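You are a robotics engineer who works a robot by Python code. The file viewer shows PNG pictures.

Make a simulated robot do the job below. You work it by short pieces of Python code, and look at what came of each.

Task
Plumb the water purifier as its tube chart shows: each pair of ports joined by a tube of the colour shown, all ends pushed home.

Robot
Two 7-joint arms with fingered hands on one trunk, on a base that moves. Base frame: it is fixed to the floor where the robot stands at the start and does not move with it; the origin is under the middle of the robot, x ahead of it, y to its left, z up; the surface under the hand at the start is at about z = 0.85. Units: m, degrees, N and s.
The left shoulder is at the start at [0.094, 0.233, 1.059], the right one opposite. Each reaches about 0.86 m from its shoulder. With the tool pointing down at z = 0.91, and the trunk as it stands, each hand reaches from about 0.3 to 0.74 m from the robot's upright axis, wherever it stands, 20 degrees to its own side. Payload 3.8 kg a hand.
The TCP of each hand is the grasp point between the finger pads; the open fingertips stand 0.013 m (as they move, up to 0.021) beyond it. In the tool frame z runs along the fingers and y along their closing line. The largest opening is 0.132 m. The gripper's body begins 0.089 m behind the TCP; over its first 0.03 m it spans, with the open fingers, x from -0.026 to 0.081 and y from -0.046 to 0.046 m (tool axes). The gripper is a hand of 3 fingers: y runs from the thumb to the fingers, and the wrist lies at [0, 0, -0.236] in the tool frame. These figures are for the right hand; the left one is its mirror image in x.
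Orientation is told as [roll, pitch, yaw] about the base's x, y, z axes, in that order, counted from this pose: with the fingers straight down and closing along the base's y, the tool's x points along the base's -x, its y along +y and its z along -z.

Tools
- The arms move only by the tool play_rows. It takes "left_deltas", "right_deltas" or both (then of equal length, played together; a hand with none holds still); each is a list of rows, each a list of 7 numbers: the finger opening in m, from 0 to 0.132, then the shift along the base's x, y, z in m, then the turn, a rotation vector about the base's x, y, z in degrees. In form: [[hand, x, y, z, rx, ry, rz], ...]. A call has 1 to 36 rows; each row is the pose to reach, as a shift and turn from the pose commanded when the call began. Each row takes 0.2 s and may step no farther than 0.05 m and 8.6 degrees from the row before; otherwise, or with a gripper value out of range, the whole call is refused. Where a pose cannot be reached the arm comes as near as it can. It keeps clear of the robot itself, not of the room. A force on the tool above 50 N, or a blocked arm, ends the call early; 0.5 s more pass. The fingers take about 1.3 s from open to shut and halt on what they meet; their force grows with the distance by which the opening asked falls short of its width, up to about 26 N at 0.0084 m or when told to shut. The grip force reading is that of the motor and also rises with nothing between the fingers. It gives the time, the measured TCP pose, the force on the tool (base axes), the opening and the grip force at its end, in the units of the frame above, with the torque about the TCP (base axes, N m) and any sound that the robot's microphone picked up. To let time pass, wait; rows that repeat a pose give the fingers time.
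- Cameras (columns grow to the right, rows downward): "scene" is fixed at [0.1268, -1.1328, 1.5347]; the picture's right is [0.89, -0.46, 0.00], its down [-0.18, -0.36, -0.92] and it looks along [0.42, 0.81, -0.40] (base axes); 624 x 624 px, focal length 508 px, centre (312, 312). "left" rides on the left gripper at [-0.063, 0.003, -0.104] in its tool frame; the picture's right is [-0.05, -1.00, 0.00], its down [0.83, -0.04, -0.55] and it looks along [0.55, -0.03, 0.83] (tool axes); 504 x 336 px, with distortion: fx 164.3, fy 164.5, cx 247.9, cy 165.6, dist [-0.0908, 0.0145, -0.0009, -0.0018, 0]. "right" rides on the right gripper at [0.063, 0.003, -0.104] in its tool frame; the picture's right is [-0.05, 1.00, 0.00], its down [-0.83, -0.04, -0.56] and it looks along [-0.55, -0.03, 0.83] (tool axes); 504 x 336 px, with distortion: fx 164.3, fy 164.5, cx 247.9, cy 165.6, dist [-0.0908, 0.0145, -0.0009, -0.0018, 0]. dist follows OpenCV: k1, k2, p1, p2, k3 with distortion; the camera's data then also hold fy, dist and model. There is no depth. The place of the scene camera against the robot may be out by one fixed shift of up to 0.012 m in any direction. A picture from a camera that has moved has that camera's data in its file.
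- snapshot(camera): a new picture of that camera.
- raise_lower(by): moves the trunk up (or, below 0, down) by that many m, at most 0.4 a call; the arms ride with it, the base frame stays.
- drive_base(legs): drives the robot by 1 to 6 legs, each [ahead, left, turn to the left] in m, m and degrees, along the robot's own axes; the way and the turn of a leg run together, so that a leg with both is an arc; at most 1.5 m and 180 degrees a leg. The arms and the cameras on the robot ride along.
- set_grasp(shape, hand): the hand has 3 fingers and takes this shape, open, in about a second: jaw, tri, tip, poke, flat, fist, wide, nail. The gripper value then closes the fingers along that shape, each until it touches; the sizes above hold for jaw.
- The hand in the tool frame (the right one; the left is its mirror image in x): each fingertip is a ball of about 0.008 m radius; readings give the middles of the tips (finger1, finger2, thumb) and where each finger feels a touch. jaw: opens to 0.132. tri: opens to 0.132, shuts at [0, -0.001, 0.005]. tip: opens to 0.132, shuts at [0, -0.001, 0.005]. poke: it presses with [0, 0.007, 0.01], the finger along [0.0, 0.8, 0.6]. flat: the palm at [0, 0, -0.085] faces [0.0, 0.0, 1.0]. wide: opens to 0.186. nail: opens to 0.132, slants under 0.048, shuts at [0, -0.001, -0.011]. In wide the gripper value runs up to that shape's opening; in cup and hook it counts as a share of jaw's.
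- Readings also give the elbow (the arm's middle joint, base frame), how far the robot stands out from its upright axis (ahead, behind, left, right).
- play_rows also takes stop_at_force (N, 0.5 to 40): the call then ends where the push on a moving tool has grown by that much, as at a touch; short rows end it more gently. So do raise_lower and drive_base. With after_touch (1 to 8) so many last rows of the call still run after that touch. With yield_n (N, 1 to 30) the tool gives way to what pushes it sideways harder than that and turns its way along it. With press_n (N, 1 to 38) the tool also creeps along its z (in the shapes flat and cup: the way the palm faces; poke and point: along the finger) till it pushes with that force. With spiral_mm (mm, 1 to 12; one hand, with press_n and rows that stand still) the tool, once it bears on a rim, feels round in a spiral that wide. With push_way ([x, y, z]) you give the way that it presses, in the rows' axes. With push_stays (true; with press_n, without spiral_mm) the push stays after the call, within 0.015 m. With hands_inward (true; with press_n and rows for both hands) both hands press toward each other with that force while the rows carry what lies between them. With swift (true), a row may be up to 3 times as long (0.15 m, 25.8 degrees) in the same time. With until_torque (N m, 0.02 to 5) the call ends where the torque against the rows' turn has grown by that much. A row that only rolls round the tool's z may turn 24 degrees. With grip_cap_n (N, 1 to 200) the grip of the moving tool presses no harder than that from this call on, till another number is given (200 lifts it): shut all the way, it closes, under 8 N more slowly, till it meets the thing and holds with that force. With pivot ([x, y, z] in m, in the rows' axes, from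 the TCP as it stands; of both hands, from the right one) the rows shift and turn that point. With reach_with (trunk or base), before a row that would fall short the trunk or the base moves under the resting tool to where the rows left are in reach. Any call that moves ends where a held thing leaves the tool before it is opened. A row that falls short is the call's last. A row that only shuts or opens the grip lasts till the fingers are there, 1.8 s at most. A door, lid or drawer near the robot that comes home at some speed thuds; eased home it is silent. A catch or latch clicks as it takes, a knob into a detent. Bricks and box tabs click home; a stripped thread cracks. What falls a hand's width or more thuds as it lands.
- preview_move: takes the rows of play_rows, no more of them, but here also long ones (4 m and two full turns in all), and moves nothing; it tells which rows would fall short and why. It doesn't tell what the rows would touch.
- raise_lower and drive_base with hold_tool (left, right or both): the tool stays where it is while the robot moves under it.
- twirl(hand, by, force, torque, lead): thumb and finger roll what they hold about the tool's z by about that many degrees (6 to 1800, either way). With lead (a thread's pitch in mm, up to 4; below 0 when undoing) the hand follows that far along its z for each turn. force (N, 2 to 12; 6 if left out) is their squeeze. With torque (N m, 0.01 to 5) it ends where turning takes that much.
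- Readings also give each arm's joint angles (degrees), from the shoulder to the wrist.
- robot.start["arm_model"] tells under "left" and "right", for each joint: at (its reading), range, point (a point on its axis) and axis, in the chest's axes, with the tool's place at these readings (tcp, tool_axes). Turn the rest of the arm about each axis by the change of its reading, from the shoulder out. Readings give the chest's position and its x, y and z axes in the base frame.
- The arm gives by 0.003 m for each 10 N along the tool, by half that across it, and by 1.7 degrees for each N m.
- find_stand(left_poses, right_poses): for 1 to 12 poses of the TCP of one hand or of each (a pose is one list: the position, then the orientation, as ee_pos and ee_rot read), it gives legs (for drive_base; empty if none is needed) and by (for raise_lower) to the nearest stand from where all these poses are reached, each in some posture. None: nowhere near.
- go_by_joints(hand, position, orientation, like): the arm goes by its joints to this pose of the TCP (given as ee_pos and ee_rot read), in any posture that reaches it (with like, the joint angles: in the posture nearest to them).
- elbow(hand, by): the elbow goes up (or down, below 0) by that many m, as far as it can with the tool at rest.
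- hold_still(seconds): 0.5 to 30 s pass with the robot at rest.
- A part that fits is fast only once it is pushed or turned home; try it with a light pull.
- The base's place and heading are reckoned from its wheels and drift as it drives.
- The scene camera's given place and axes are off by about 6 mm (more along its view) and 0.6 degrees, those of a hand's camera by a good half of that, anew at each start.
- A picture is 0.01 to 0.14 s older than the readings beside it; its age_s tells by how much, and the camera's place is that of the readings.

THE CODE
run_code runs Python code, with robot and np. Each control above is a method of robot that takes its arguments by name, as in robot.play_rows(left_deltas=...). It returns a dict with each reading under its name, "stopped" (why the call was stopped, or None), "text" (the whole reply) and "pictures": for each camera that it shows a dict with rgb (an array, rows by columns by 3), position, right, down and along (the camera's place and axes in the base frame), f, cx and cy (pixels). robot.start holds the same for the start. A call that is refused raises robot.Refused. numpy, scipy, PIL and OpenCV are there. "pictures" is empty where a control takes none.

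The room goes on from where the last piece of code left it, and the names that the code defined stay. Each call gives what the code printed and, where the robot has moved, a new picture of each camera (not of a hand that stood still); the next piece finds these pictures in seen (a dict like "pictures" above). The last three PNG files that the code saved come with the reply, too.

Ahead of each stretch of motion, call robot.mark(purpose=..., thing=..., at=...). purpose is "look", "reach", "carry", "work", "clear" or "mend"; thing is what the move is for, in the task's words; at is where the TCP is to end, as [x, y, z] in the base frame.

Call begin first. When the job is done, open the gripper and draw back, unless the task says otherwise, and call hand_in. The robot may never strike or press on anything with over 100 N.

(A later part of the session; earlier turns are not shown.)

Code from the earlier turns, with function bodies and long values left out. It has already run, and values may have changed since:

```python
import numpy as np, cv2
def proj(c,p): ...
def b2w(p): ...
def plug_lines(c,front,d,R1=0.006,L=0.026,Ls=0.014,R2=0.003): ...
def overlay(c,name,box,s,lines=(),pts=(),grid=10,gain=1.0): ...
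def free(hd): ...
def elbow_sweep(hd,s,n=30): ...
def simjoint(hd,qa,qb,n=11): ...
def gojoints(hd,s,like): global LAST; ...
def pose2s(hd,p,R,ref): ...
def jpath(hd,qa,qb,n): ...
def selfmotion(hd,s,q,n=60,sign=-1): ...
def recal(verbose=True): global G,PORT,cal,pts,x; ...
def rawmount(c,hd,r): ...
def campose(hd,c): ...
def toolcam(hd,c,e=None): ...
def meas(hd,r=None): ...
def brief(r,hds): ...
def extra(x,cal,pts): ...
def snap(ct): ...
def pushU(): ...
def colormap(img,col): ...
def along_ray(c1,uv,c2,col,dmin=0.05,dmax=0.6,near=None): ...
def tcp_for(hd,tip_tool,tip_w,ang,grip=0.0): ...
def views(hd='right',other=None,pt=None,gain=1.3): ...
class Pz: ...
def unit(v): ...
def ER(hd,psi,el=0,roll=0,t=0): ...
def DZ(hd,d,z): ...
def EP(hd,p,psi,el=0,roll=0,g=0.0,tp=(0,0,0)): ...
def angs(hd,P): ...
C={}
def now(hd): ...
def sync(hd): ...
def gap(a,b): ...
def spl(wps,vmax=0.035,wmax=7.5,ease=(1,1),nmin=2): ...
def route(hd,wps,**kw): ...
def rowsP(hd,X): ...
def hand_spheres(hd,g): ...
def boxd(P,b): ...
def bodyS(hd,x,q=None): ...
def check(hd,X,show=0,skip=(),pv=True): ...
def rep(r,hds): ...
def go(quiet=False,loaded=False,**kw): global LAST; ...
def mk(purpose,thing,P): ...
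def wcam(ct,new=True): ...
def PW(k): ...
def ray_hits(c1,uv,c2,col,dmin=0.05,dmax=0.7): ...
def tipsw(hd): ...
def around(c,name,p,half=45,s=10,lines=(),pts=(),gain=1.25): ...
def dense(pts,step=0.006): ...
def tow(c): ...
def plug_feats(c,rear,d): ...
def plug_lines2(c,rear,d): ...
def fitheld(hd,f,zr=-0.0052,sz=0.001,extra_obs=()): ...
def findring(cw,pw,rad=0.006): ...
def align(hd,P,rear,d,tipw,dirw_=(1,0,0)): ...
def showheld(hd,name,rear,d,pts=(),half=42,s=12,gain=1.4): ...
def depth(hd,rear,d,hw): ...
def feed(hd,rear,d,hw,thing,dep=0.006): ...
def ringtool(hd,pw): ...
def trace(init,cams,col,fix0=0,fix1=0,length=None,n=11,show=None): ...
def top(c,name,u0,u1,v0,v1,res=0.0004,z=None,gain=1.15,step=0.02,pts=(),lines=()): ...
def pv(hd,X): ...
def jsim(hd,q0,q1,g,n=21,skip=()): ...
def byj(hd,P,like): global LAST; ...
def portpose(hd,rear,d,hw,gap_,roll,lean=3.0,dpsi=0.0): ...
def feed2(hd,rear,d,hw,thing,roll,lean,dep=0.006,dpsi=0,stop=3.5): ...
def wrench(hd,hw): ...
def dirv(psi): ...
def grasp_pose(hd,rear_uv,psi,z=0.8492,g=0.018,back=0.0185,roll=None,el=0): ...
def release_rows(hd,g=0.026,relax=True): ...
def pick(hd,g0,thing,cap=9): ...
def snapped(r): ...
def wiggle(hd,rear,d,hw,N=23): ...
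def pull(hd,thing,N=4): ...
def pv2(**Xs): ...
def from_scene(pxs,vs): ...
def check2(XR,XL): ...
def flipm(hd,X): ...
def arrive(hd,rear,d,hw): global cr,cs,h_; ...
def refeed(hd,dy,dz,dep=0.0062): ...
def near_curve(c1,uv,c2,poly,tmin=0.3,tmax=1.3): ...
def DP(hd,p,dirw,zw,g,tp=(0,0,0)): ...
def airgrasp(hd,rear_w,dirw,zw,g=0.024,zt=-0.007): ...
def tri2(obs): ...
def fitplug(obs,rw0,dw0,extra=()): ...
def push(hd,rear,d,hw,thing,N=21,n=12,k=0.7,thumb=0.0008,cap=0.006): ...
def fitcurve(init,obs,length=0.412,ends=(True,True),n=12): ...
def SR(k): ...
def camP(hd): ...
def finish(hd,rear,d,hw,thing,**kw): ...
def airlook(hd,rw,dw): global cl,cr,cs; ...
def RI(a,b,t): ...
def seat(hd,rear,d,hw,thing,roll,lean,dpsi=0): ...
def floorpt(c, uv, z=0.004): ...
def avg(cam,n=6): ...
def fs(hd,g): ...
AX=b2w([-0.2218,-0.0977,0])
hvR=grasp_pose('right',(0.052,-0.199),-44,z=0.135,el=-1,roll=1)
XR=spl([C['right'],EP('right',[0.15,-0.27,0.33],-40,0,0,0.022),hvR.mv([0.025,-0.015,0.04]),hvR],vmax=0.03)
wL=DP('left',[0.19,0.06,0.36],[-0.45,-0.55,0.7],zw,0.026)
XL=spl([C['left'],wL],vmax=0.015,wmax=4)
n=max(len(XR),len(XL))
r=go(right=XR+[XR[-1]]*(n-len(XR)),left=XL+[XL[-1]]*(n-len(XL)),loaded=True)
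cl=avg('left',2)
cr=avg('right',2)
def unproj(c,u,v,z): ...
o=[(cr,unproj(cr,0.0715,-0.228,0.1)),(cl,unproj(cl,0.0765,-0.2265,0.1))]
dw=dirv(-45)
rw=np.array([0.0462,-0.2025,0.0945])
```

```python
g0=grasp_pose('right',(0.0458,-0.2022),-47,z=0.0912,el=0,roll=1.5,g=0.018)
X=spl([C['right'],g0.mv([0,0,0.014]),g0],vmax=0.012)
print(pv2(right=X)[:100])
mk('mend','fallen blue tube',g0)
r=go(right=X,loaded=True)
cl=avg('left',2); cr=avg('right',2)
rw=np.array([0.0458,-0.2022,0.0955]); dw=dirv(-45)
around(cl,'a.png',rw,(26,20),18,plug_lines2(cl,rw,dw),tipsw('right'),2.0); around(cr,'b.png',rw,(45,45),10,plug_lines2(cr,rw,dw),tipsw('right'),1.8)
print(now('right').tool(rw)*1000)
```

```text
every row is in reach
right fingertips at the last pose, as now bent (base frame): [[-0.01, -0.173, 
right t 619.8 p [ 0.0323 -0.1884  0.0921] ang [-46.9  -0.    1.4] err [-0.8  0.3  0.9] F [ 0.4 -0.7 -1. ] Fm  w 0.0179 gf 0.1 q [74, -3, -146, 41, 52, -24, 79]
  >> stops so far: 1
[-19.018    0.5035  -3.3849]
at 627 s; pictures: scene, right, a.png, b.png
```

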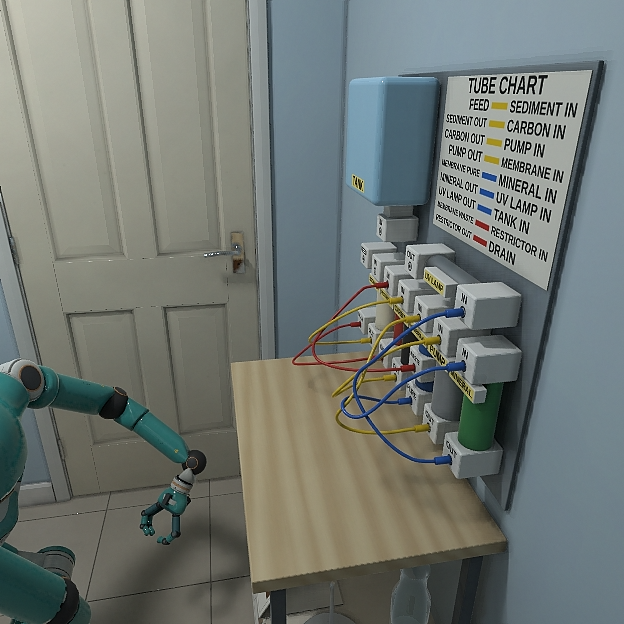

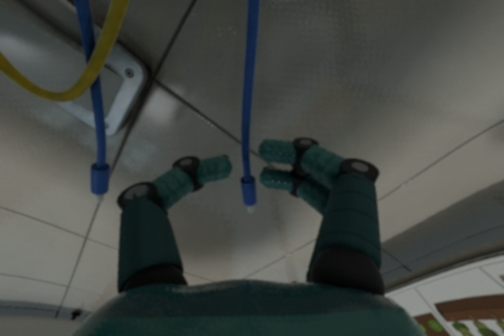

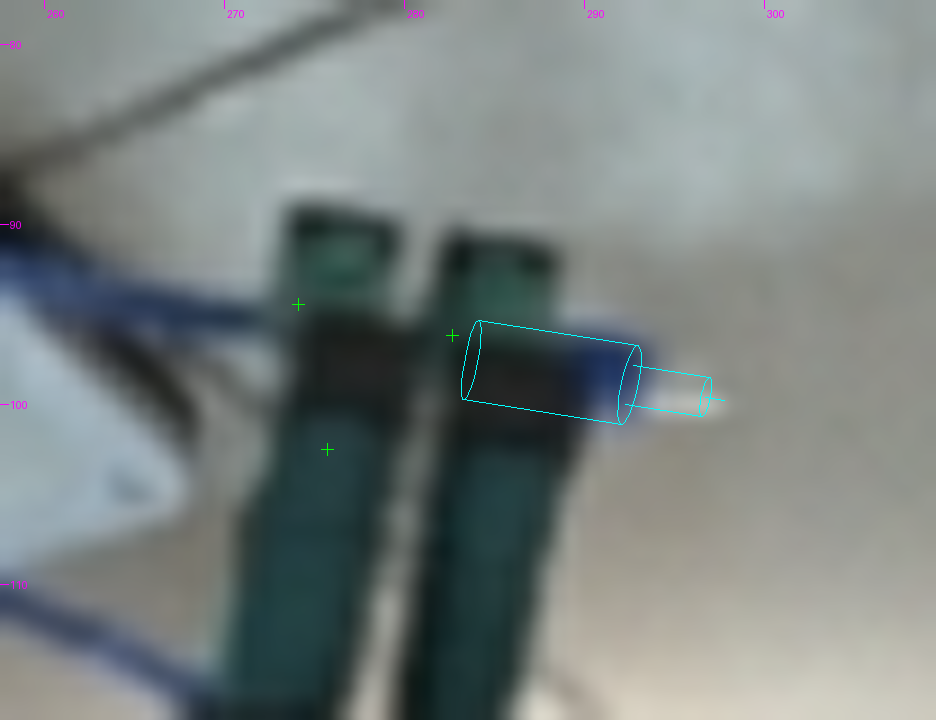

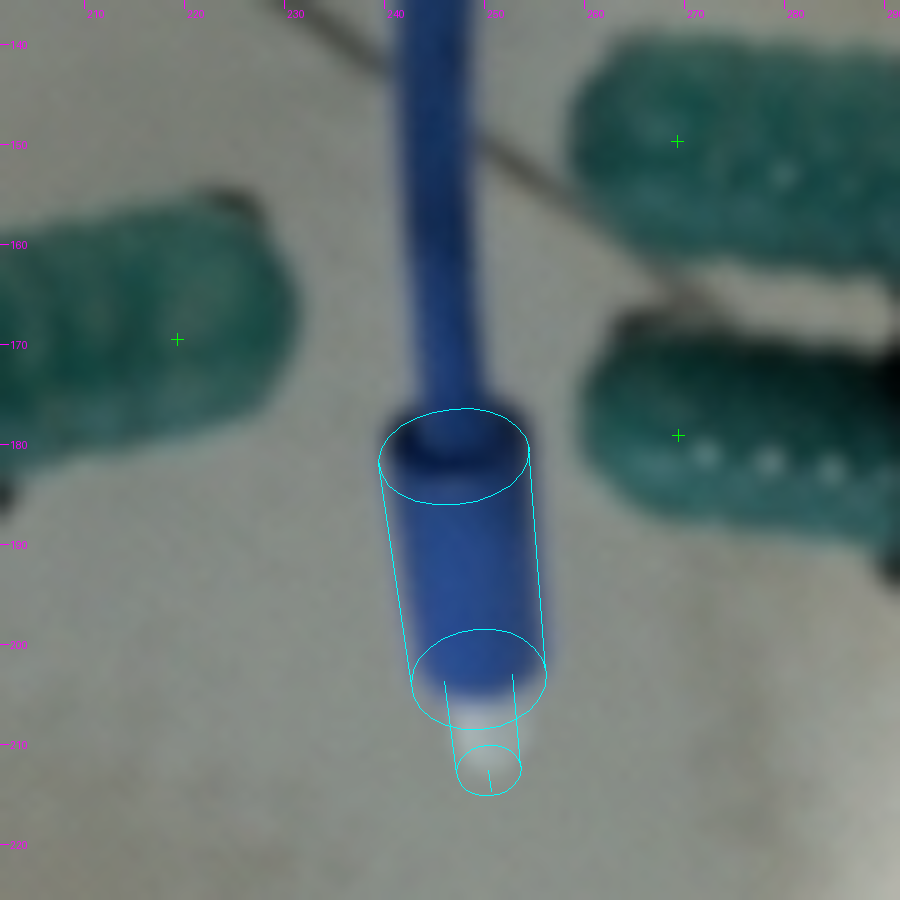

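```python
Ph=EP('right',[0.0396,-0.1867,0.1361],-43.9,-1.3,0.9,0); Pn=camP('right')
camt=Pn.tool(cr['position']); o=Ph.at(camt); p0=np.array([0.045,-0.2015,0.096])
for z in (0.097,0.095,0.093,0.091,0.089):
    p=o+(p0-o)*(z-o[2])/(p0[2]-o[2]); print(z,p.round(4),np.round(plug_feats(cr,p,dirv(-45)),1).tolist(),'left',np.round(proj(cl,p+dirv(-45)*0.0127),1))
overlay(cr,'b.png',(228,165,270,222),18,gain=2.2)
for g_ in (0.018,0.1):
  for z in (0.088,):
    g=grasp_pose('right',(0.0458,-0.2022),-47,z=z,el=0,roll=1.5,g=g_)
    print(g_,z,pv2(right=[g,g])[:330].replace('\n',' | '))
```

```text
0.097 [ 0.0447 -0.2011  0.097 ] [[247.4, 185.7], [249.9, 208.6], [250.7, 216.1]] left [287.5  98.6]
0.095 [ 0.0453 -0.2019  0.095 ] [[247.2, 185.0], [249.8, 207.6], [250.6, 215.1]] left [287.9  98.1]
0.093 [ 0.046  -0.2027  0.093 ] [[247.1, 184.4], [249.6, 206.7], [250.5, 214.1]] left [288.3  97.5]
0.091 [ 0.0466 -0.2035  0.091 ] [[247.0, 183.7], [249.5, 205.8], [250.3, 213.2]] left [288.7  97. ]
0.089 [ 0.0473 -0.2043  0.089 ] [[246.9, 183.1], [249.4, 204.9], [250.2, 212.2]] left [289.   96.5]
0.018 0.088 every row is in reach | right fingertips at the last pose, as now bent (base frame): [[-0.01, -0.173, 0.099], [0.001, -0.194, 0.1], [-0.035, -0.2, 0.1]]
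0.1 0.088 every row is in reach | right fingertips at the last pose, as now bent (base frame): [[-0.01, -0.173, 0.099], [0.001, -0.194, 0.1], [-0.035, -0.2, 0.1]]
at 631 s; pictures: scene, b.png
```

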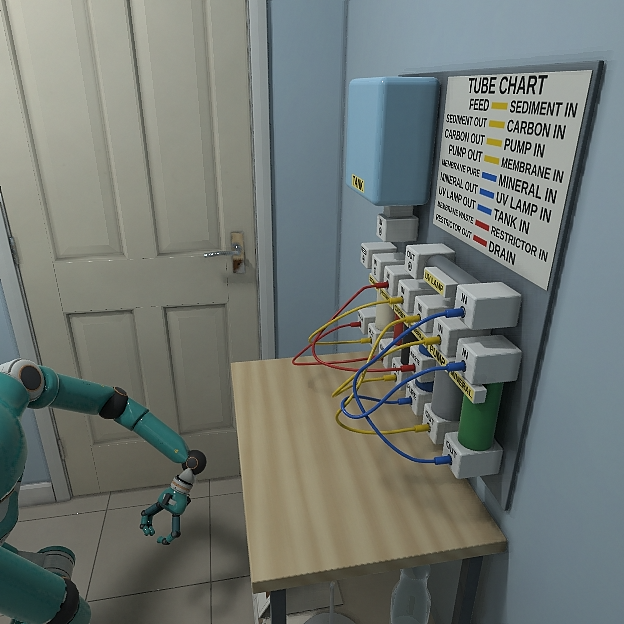

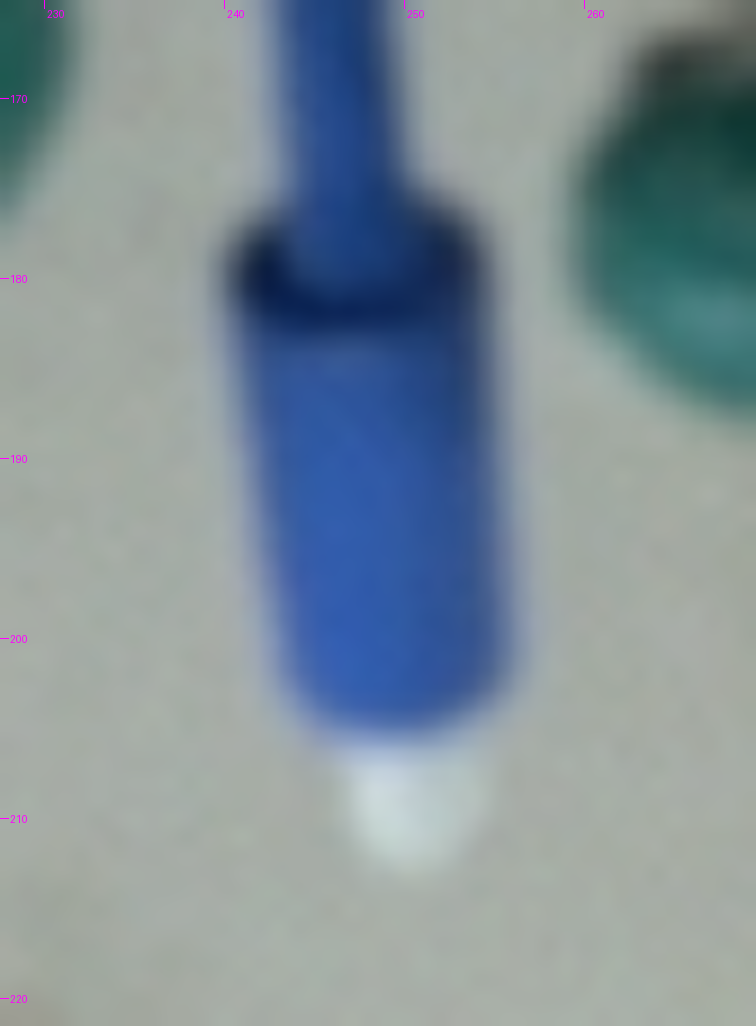

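```python
C['right']=Pz(now('right').p,C['right'].R,C['right'].g)
for psi,el,roll in [(-47,0,1.5),(-47,-4,1.5),(-47,0,-2),(-47,-8,0),(-40,0,1.5)]:
  for z in (0.086,0.083,0.078):
    g=grasp_pose('right',(0.0466,-0.2035),psi,z=z,el=el,roll=roll,g=0.018)
    t=pv2(right=[g.mv([0,0,(0.092-z)/2]),g,g]); print(psi,el,roll,z,t[:t.find('right fingertips')][:(420 if (el==0 and z==0.078 and roll==1.5 and psi==-47) else 130)].replace('\n',' | '))
```

```text
-47 0 1.5 0.086 right hand would fall short: row 1, 2, 3 (row 1: the arm would meet the robot's body; short by 0.003 m and 0.0 degrees; no clear p
-47 0 1.5 0.083 right hand would fall short: row 1, 2, 3 (row 1: the arm would meet the robot's body; short by 0.004 m and 0.0 degrees; no clear p
-47 0 1.5 0.078 right hand would fall short: row 1, 2, 3 (row 1: the arm would meet the robot's body; short by 0.007 m and 0.0 degrees; no clear posture reaches the last pose from here; it does with the base -0.071 m ahead and 0.071 to the left and the trunk moved by -0.15; with reach_with the robot looks for a place from which the rows are in reach) | 
-47 -4 1.5 0.086 right hand would fall short: row 1, 2, 3 (row 1: the arm would meet the robot's body; short by 0.003 m and 3.0 degrees; no clear p
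-47 -4 1.5 0.083 right hand would fall short: row 1, 2, 3 (row 1: the arm would meet the robot's body; short by 0.004 m and 3.0 degrees; no clear p
-47 -4 1.5 0.078 right hand would fall short: row 1, 2, 3 (row 1: the arm would meet the robot's body; short by 0.007 m and 4.0 degrees; no clear p
-47 0 -2 0.086 right hand would fall short: row 2, 3 (row 2: the arm would meet the robot's body; short by 0.006 m and 3.0 degrees; no clear post
-47 0 -2 0.083 right hand would fall short: row 1, 2, 3 (row 1: the arm would meet the robot's body; short by 0.004 m and 3.0 degrees; no clear p
-47 0 -2 0.078 right hand would fall short: row 1, 2, 3 (row 1: the arm would meet the robot's body; short by 0.007 m and 3.0 degrees; no clear p
-47 -8 0 0.086 right hand would fall short: row 1, 2, 3 (row 1: the arm would meet the robot's body; short by 0.003 m and 6.0 degrees; no clear p
-47 -8 0 0.083 right hand would fall short: row 1, 2, 3 (row 1: the arm would meet the robot's body; short by 0.004 m and 7.0 degrees; no clear p
-47 -8 0 0.078 right hand would fall short: row 1, 2, 3 (row 1: the arm would meet the robot's body; short by 0.007 m and 7.0 degrees; no clear p
-40 0 1.5 0.086 right hand would fall short: row 1, 2, 3 (row 1: the arm would meet the robot's body; short by 0.003 m and 6.0 degrees; no clear p
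-40 0 1.5 0.083 right hand would fall short: row 1, 2, 3 (row 1: the arm would meet the robot's body; short by 0.005 m and 6.0 degrees; no clear p
-40 0 1.5 0.078 right hand would fall short: row 1, 2, 3 (row 1: the arm would meet the robot's body; short by 0.007 m and 7.0 degrees; no clear p
at 640 s; pictures: scene
```

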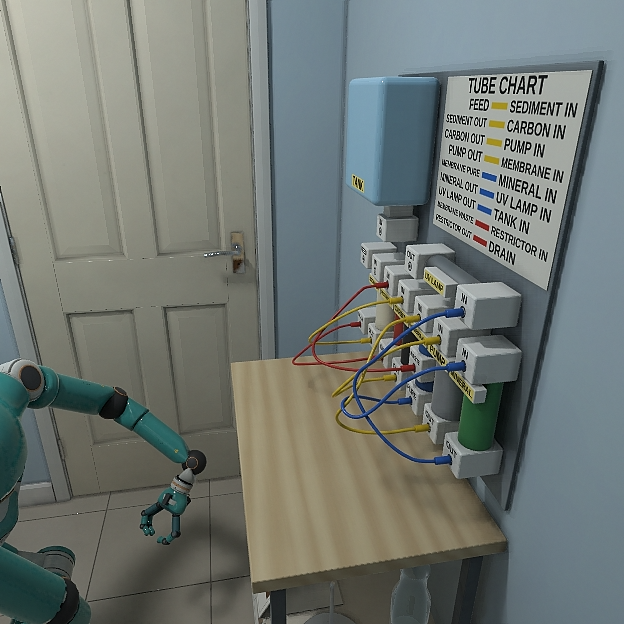

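```python
a=C['right']
for s in (0.06,0.08,0.10,0.12):
    g=EP('right',a.p+dirv(-40)*s+[0,0,-0.02],-42,0,1.5,0.018)
    t=pv2(right=spl([a,g.mv([0,0,0.022]),g],vmax=0.02)); print(s,np.linalg.norm((g.p-AX)[:2]).round(3),t[:110].replace('\n',' | '))
mk('mend','fallen blue tube',a)
r=go(right=[a.mv([0,0,0],g=0.008),a.mv([0,0,0],g=0),a.mv([0,0,0],g=0)],grip_cap_n=9,loaded=True); C['right'].g=0
cr=avg('right',2); overlay(cr,'b.png',(205,135,285,225),11,gain=2.2)
```

```text
0.06 0.276 right hand would fall short: row 4, 5, 6 (row 4: the arm would meet the robot's body; short by 0.005 m and 1.0
0.08 0.294 right hand would fall short: row 6, 7 (row 6: the arm would meet the robot's body; short by 0.013 m and 0.0 de
0.1 0.312 every row is in reach | right fingertips at the last pose, as now bent (base frame): [[0.045, -0.255, 0.082], [0
0.12 0.331 every row is in reach | right fingertips at the last pose, as now bent (base frame): [[0.056, -0.271, 0.082], [0
right t 647.0 p [ 0.0326 -0.1883  0.0917] ang [-46.9  -0.    1.4] err [ 0.1  0.3 -0.4] F [1.3 1.2 5.8] Fm [-0.1 -0.2  0.6] w 0.0 gf 8.2 q [74, -3, -146, 41, 52, -25, 79]
   tips [[0.0121, 0.002, -0.0093], [-0.0124, 0.0013, -0.011], [0.0005, -0.0049, -0.0112]] touch None
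  >> stops so far: 1
at 649 s; pictures: scene, right, b.png
```

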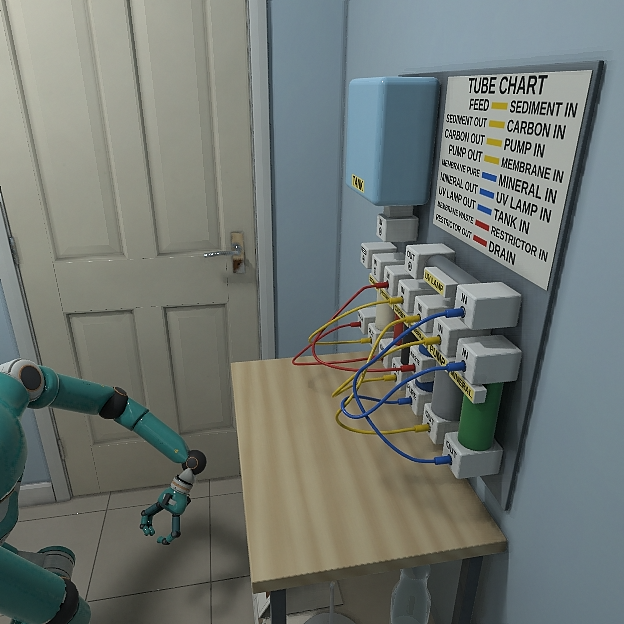

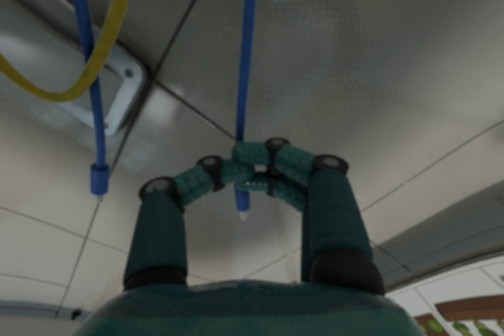

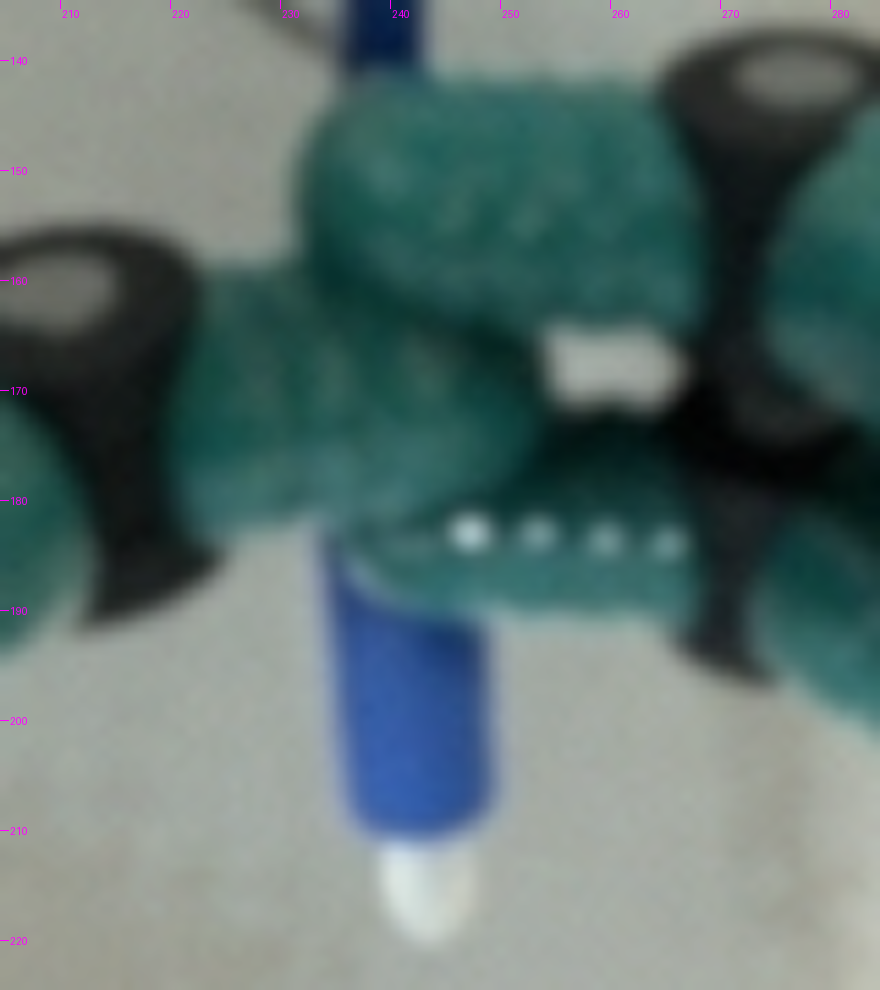

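```python
a=C['right']; a.g=0
b=a.mv(dirv(-43)*0.05)
mk('mend','fallen blue tube',b)
r=go(right=spl([a,b],vmax=0.008),loaded=True); C['right'].g=0
cl=avg('left',2); cr=avg('right',2); overlay(cr,'b.png',(205,135,285,225),11,gain=2.2)
top(cl,'a.png',-0.18,0.16,-0.34,0.06,0.0004,z=0.092,gain=1.7,step=0.05)
```

```text
right t 652.6 p [ 0.0703 -0.2239  0.0912] ang [-46.8   0.1   1.4] err [ 1.2 -1.2 -0.9] F [-0.9 -0.6  0.9] Fm  w 0.0 gf 7.0 q [72, 7, -129, 43, 47, -26, 64]
   tips [[0.0118, -0.0012, -0.011], [-0.0128, -0.0005, -0.0119], [0.0004, -0.0017, -0.0125]] touch None
  >> stops so far: 1
at 656 s; pictures: scene, right, b.png, a.png
```

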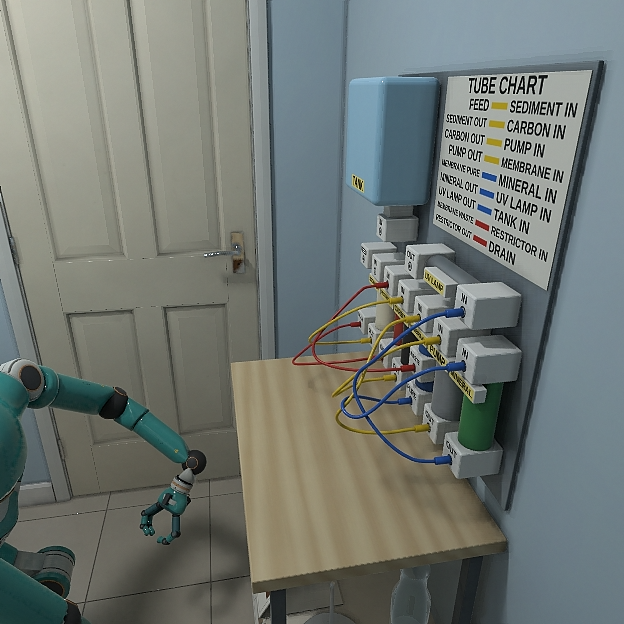

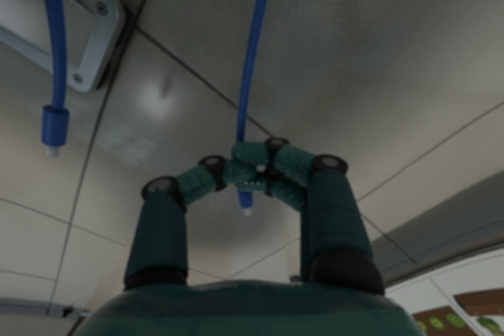

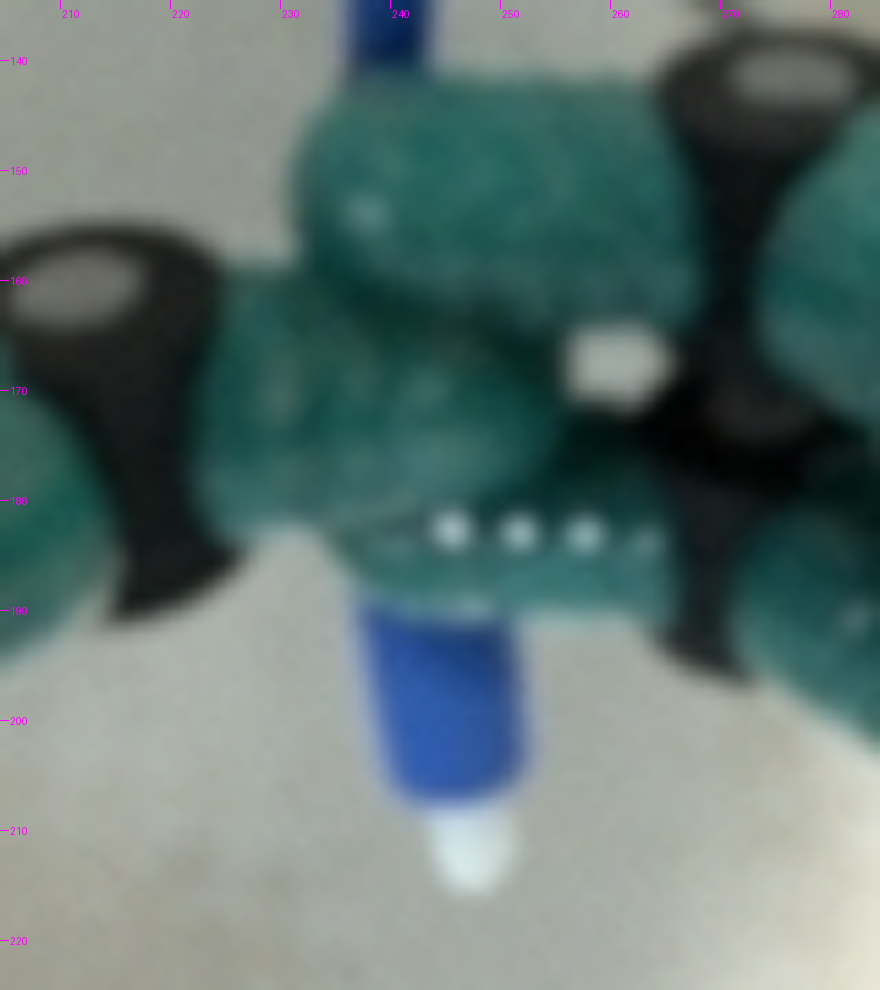

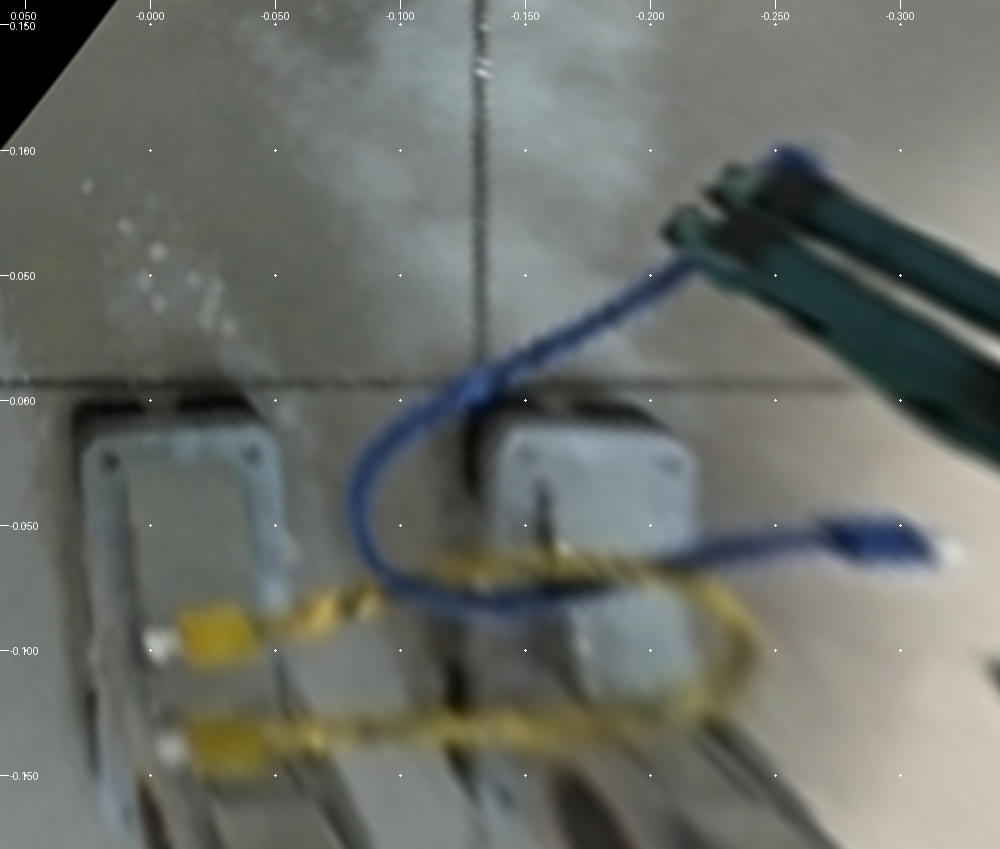

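```python
a=C['right']; a.g=0
b=a.mv(dirv(-43)*0.052+[0,0,-0.0005])
mk('mend','fallen blue tube',b)
r=go(right=spl([a,b],vmax=0.008),loaded=True); C['right'].g=0
cl=avg('left',2); cr=avg('right',2); overlay(cr,'b.png',(205,115,285,225),9,gain=2.2)
top(cl,'a.png',-0.18,0.16,-0.34,0.06,0.0004,z=0.092,gain=1.7,step=0.05)
P=now('right'); print(np.linalg.norm((P.p-AX)[:2])); around(cl,'c.png',P.p,(30,20),16,[],tipsw('right'),2.0)
```

```text
right t 659.2 p [ 0.1072 -0.259   0.0917] ang [-46.9  -0.    1.4] err [ 0.1 -0.8  0.1] F [-0.1  0.1  0.7] Fm  w 0.0 gf 9.2 q [71, 13, -121, 42, 51, -25, 50]
   tips [[0.0122, 0.0032, -0.0103], [-0.0115, 0.0015, -0.0122], [0.0001, -0.0038, -0.0128]] touch None
  >> stops so far: 1
0.3125872093342803
at 666 s; pictures: scene, right, b.png, a.png, c.png
```

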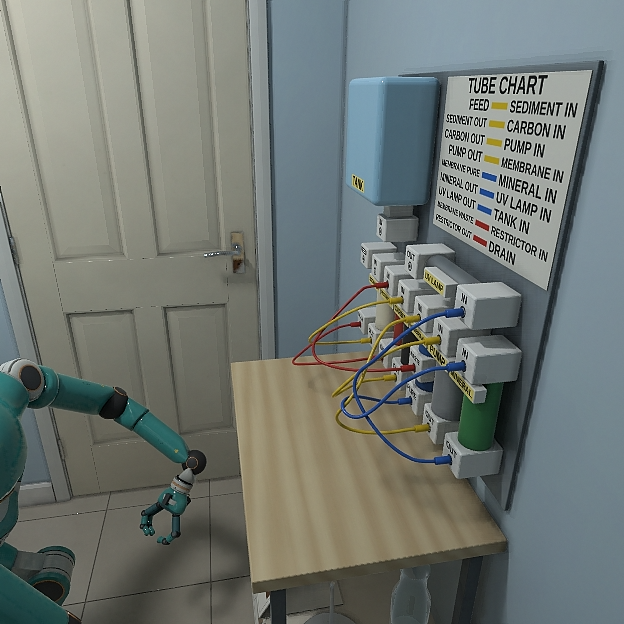

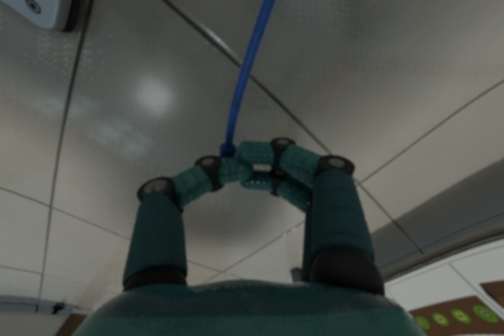

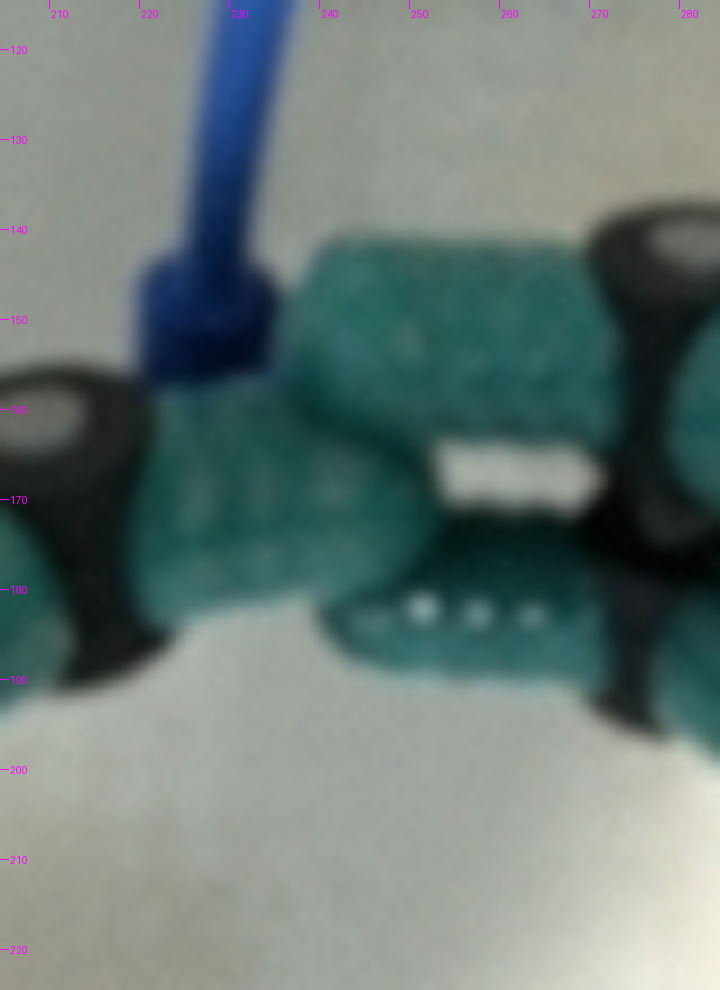

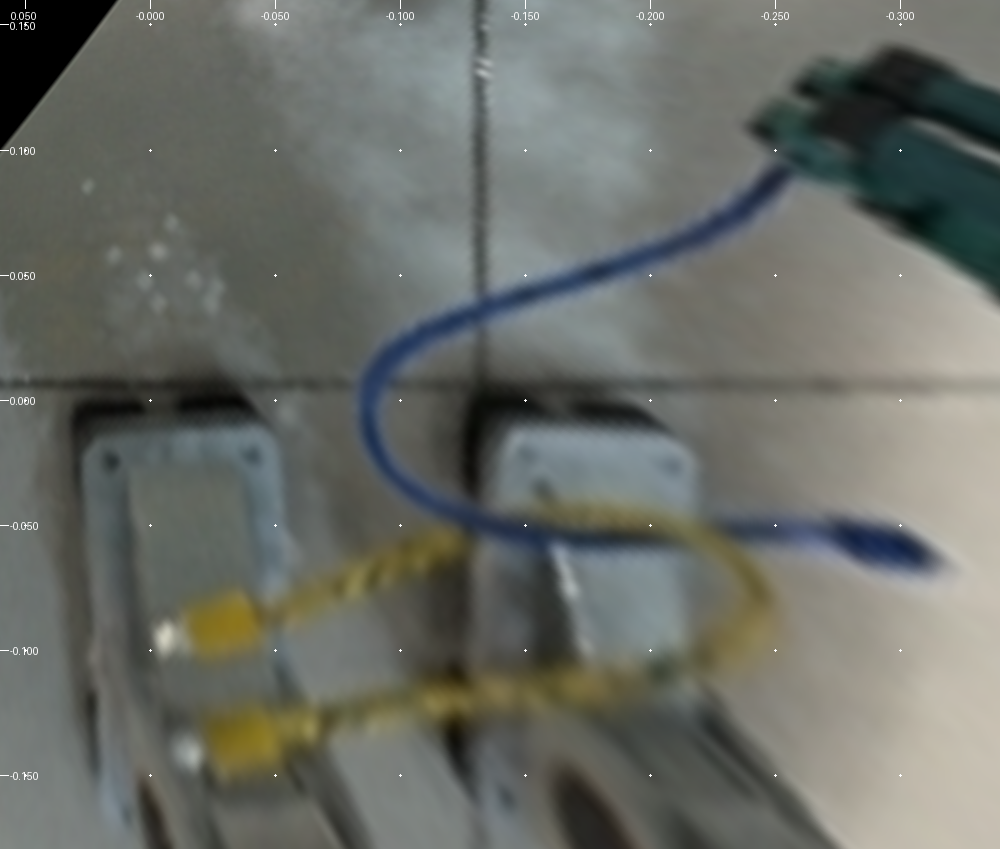

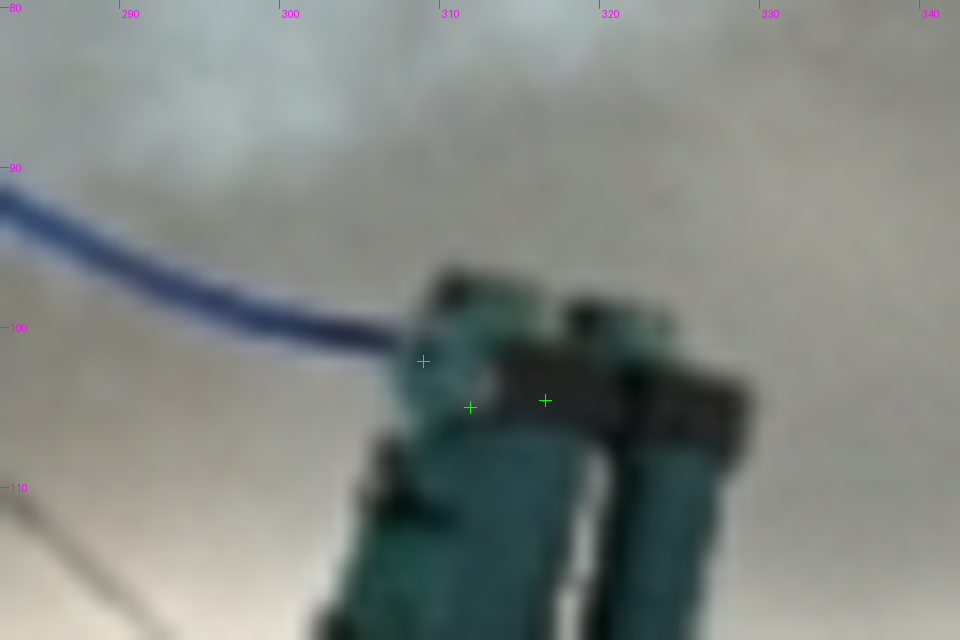

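```python
a=C['right']
b=a.mv([0,0,0.002],g=0.032)
mk('mend','fallen blue tube',b)
r=go(right=[a.mv([0,0,0.002],g=0.016),b,b],loaded=True)
cl=avg('left',2); cr=avg('right',2); overlay(cr,'b.png',(195,115,285,205),10,gain=2.2)
P=now('right'); around(cl,'c.png',P.p,(30,20),16,[],tipsw('right'),2.0)
```

```text
right t 667.9 p [ 0.1082 -0.2585  0.0937] ang [-47.   -0.    1.4] err [ 1.1 -0.4  0.1] F [-0.3 -0.7 -0.1] Fm [0.2 0.4 0.1] w 0.0296 gf 0.1 q [71, 13, -121, 43, 50, -25, 51]
  >> stops so far: 1
at 673 s; pictures: scene, right, b.png, c.png
```

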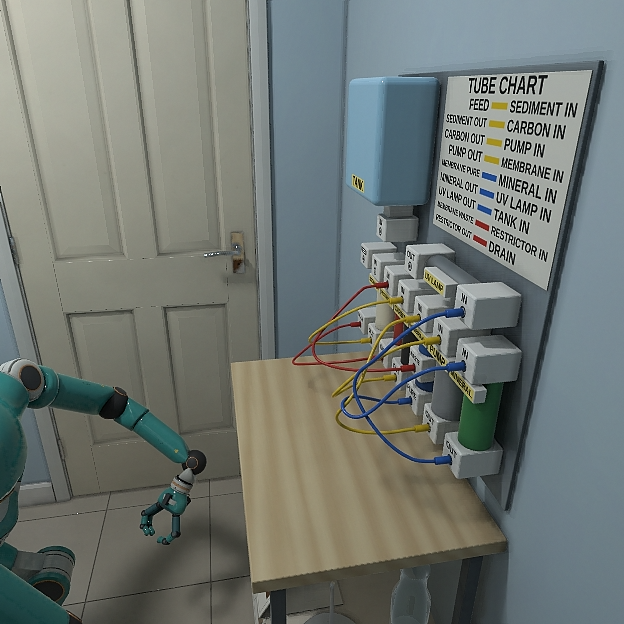

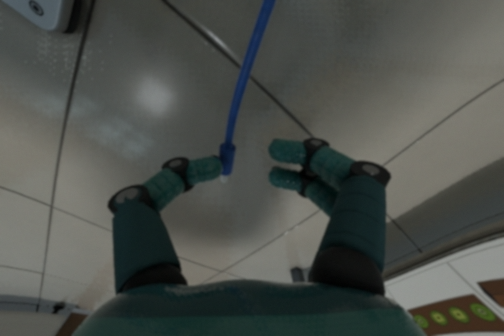

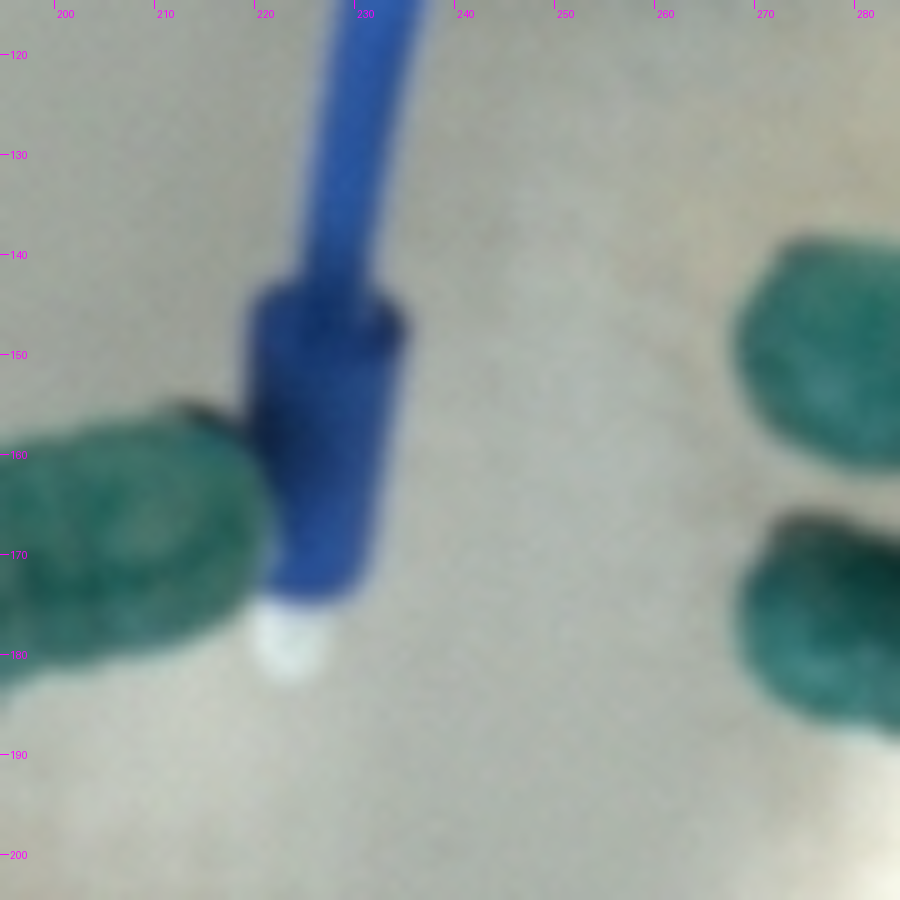

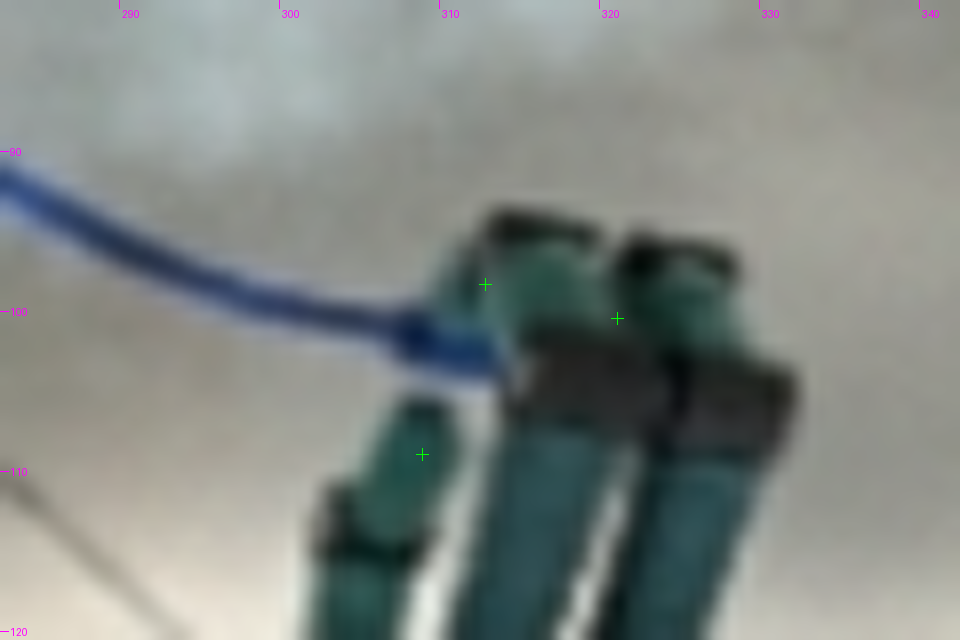

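```python
P=now('right'); rw0=tri2([(cr,(227.7,147)),(cl,(307.3,101.3))])[0]; print(rw0,np.linalg.norm((rw0-AX)[:2]))
rw,dw=fitplug([(cr,[(227,150.8),(224.7,175),(223.3,183)],0.6)],rw0,unit(dirv(-50)+[0,0,-0.1]),extra=[(cl,0.0,(307.5,101.4),0.5)])
print((P.tool(rw)*1000).round(1),np.degrees(np.arctan2(dw[1],dw[0])),np.degrees(np.arcsin(dw[2])))
around(cr,'b.png',rw,(40,40),11,plug_lines2(cr,rw,dw),tipsw('right'),2.0)
C['right']=Pz(P.p,C['right'].R,C['right'].g)
psi=np.degrees(np.arctan2(dw[1],dw[0]))
for xs,el in [(0.0185,-5),(0.0185,-20),(0.005,-5),(-0.005,-5),(-0.0127,-5),(-0.0127,-15)]:
    g=EP('right',rw,psi,el,0,0.02,tp=(-xs,0,-0.008))
    t=pv2(right=spl([C['right'],g.mv([0,0,0.01]),g],vmax=0.01)); print(xs,el,g.p.round(3),np.linalg.norm((g.p-AX)[:2]).round(3),t[:130].replace('\n',' | '))
```

```text
[ 0.0924 -0.2593  0.0906] 0.298791928802158
plug rear [ 0.0926 -0.2594  0.0908] dir [ 0.5  -0.85 -0.18] sd [0.6 1.1 1.7 1.1 1.3] res [ 0.1 -0.3 -0.5  0.2  0.4 -0.1  0.6  0.4  0.  -0.   0.   0.2  0.4]
[ 10.1 -12.    2.6] -59.52373080072948 -10.168378050157862
0.0185 -5 [ 0.083 -0.243  0.084] 0.284 right hand would fall short: row 5, 6 (row 5: the arm would meet the robot's body; short by 0.006 m and 0.0 degrees; no clear post
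0.0185 -20 [ 0.082 -0.242  0.09 ] 0.284 right hand would fall short: row 7 (row 7: the arm would meet the robot's body; short by 0.004 m and 0.0 degrees; no clear posture
0.005 -5 [ 0.09  -0.254  0.083] 0.295 right hand would fall short: row 4, 5 (row 4: the arm would meet the robot's body; short by 0.006 m and 0.0 degrees; no clear post
-0.005 -5 [ 0.095 -0.263  0.082] 0.302 right hand would fall short: row 4, 5 (row 4: the arm would meet the robot's body; short by 0.006 m and 0.0 degrees; no clear post
-0.0127 -5 [ 0.099 -0.27   0.082] 0.308 right hand would fall short: row 5 (row 5: the arm would meet the robot's body; short by 0.004 m and 0.0 degrees; no clear posture
-0.0127 -15 [ 0.098 -0.268  0.08 ] 0.307 right hand would fall short: row 4, 5 (row 4: the arm would meet the robot's body; short by 0.003 m and 1.0 degrees; no clear post
at 680 s; pictures: scene, b.png
```

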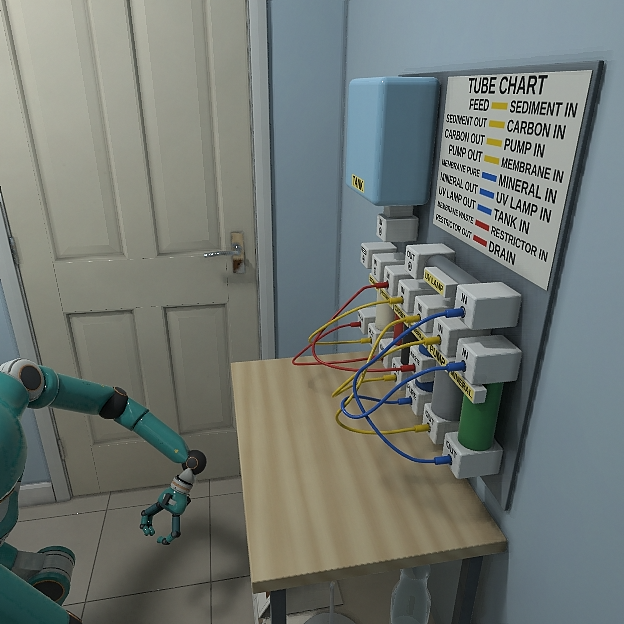

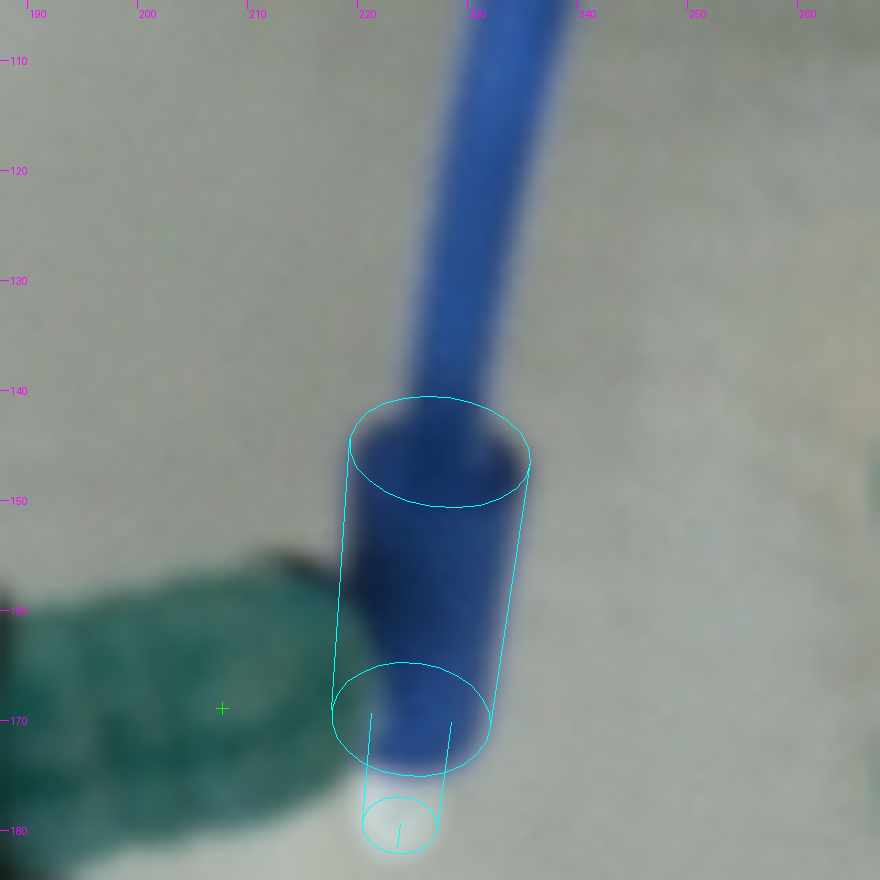

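```python
dw=unit([0.5,-0.85,-0.10])
for s,psi,el,roll,zt in [(0.0127,-45,-5,0,-0.006),(0.0127,-45,-5,-8,-0.006),(0.0127,-55,-5,-10,-0.006),(0.0127,-50,-10,-10,-0.008),(0.016,-50,-8,-6,-0.008),(0.0127,-38,-5,0,-0.008),(0.0127,-58,-8,-15,-0.008)]:
    g=EP('right',rw+dw*s,psi,el,roll,0.018,tp=(0,0,zt))
    t=pv2(right=spl([C['right'],g.mv([0.002,0,0.01]),g],vmax=0.005)); print(s,psi,el,roll,zt,g.p.round(3),np.linalg.norm((g.p-AX)[:2]).round(3),t[:130].replace('\n',' | '))
```

```text
0.0127 -45 -5 0 -0.006 [ 0.099 -0.27   0.084] 0.309 every row is in reach | right fingertips at the last pose, as now bent (base frame): [[0.037, -0.265, 0.094], [0.049, -0.286, 0.093]
0.0127 -45 -5 -8 -0.006 [ 0.098 -0.271  0.084] 0.308 every row is in reach | right fingertips at the last pose, as now bent (base frame): [[0.037, -0.265, 0.091], [0.049, -0.286, 0.09],
0.0127 -55 -5 -10 -0.006 [ 0.098 -0.27   0.084] 0.308 every row is in reach | right fingertips at the last pose, as now bent (base frame): [[0.041, -0.268, 0.09], [0.049, -0.29, 0.089], 
0.0127 -50 -10 -10 -0.008 [ 0.097 -0.27   0.082] 0.307 right hand would fall short: row 6, 7 (row 6: the arm is stretched; short by 0.006 m and 0.0 degrees; the last pose is in reach wi
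0.016 -50 -8 -6 -0.008 [ 0.099 -0.273  0.081] 0.31 every row is in reach | right fingertips at the last pose, as now bent (base frame): [[0.04, -0.269, 0.09], [0.05, -0.291, 0.088], [
0.0127 -38 -5 0 -0.008 [ 0.098 -0.27   0.082] 0.308 every row is in reach | right fingertips at the last pose, as now bent (base frame): [[0.034, -0.263, 0.092], [0.048, -0.283, 0.091]
0.0127 -58 -8 -15 -0.008 [ 0.097 -0.27   0.082] 0.307 right hand would fall short: row 5, 6, 7, 8 (row 5: the arm is stretched; short by 0.002 m and 3.0 degrees; the last pose is in re
at 686 s; pictures: scene
```

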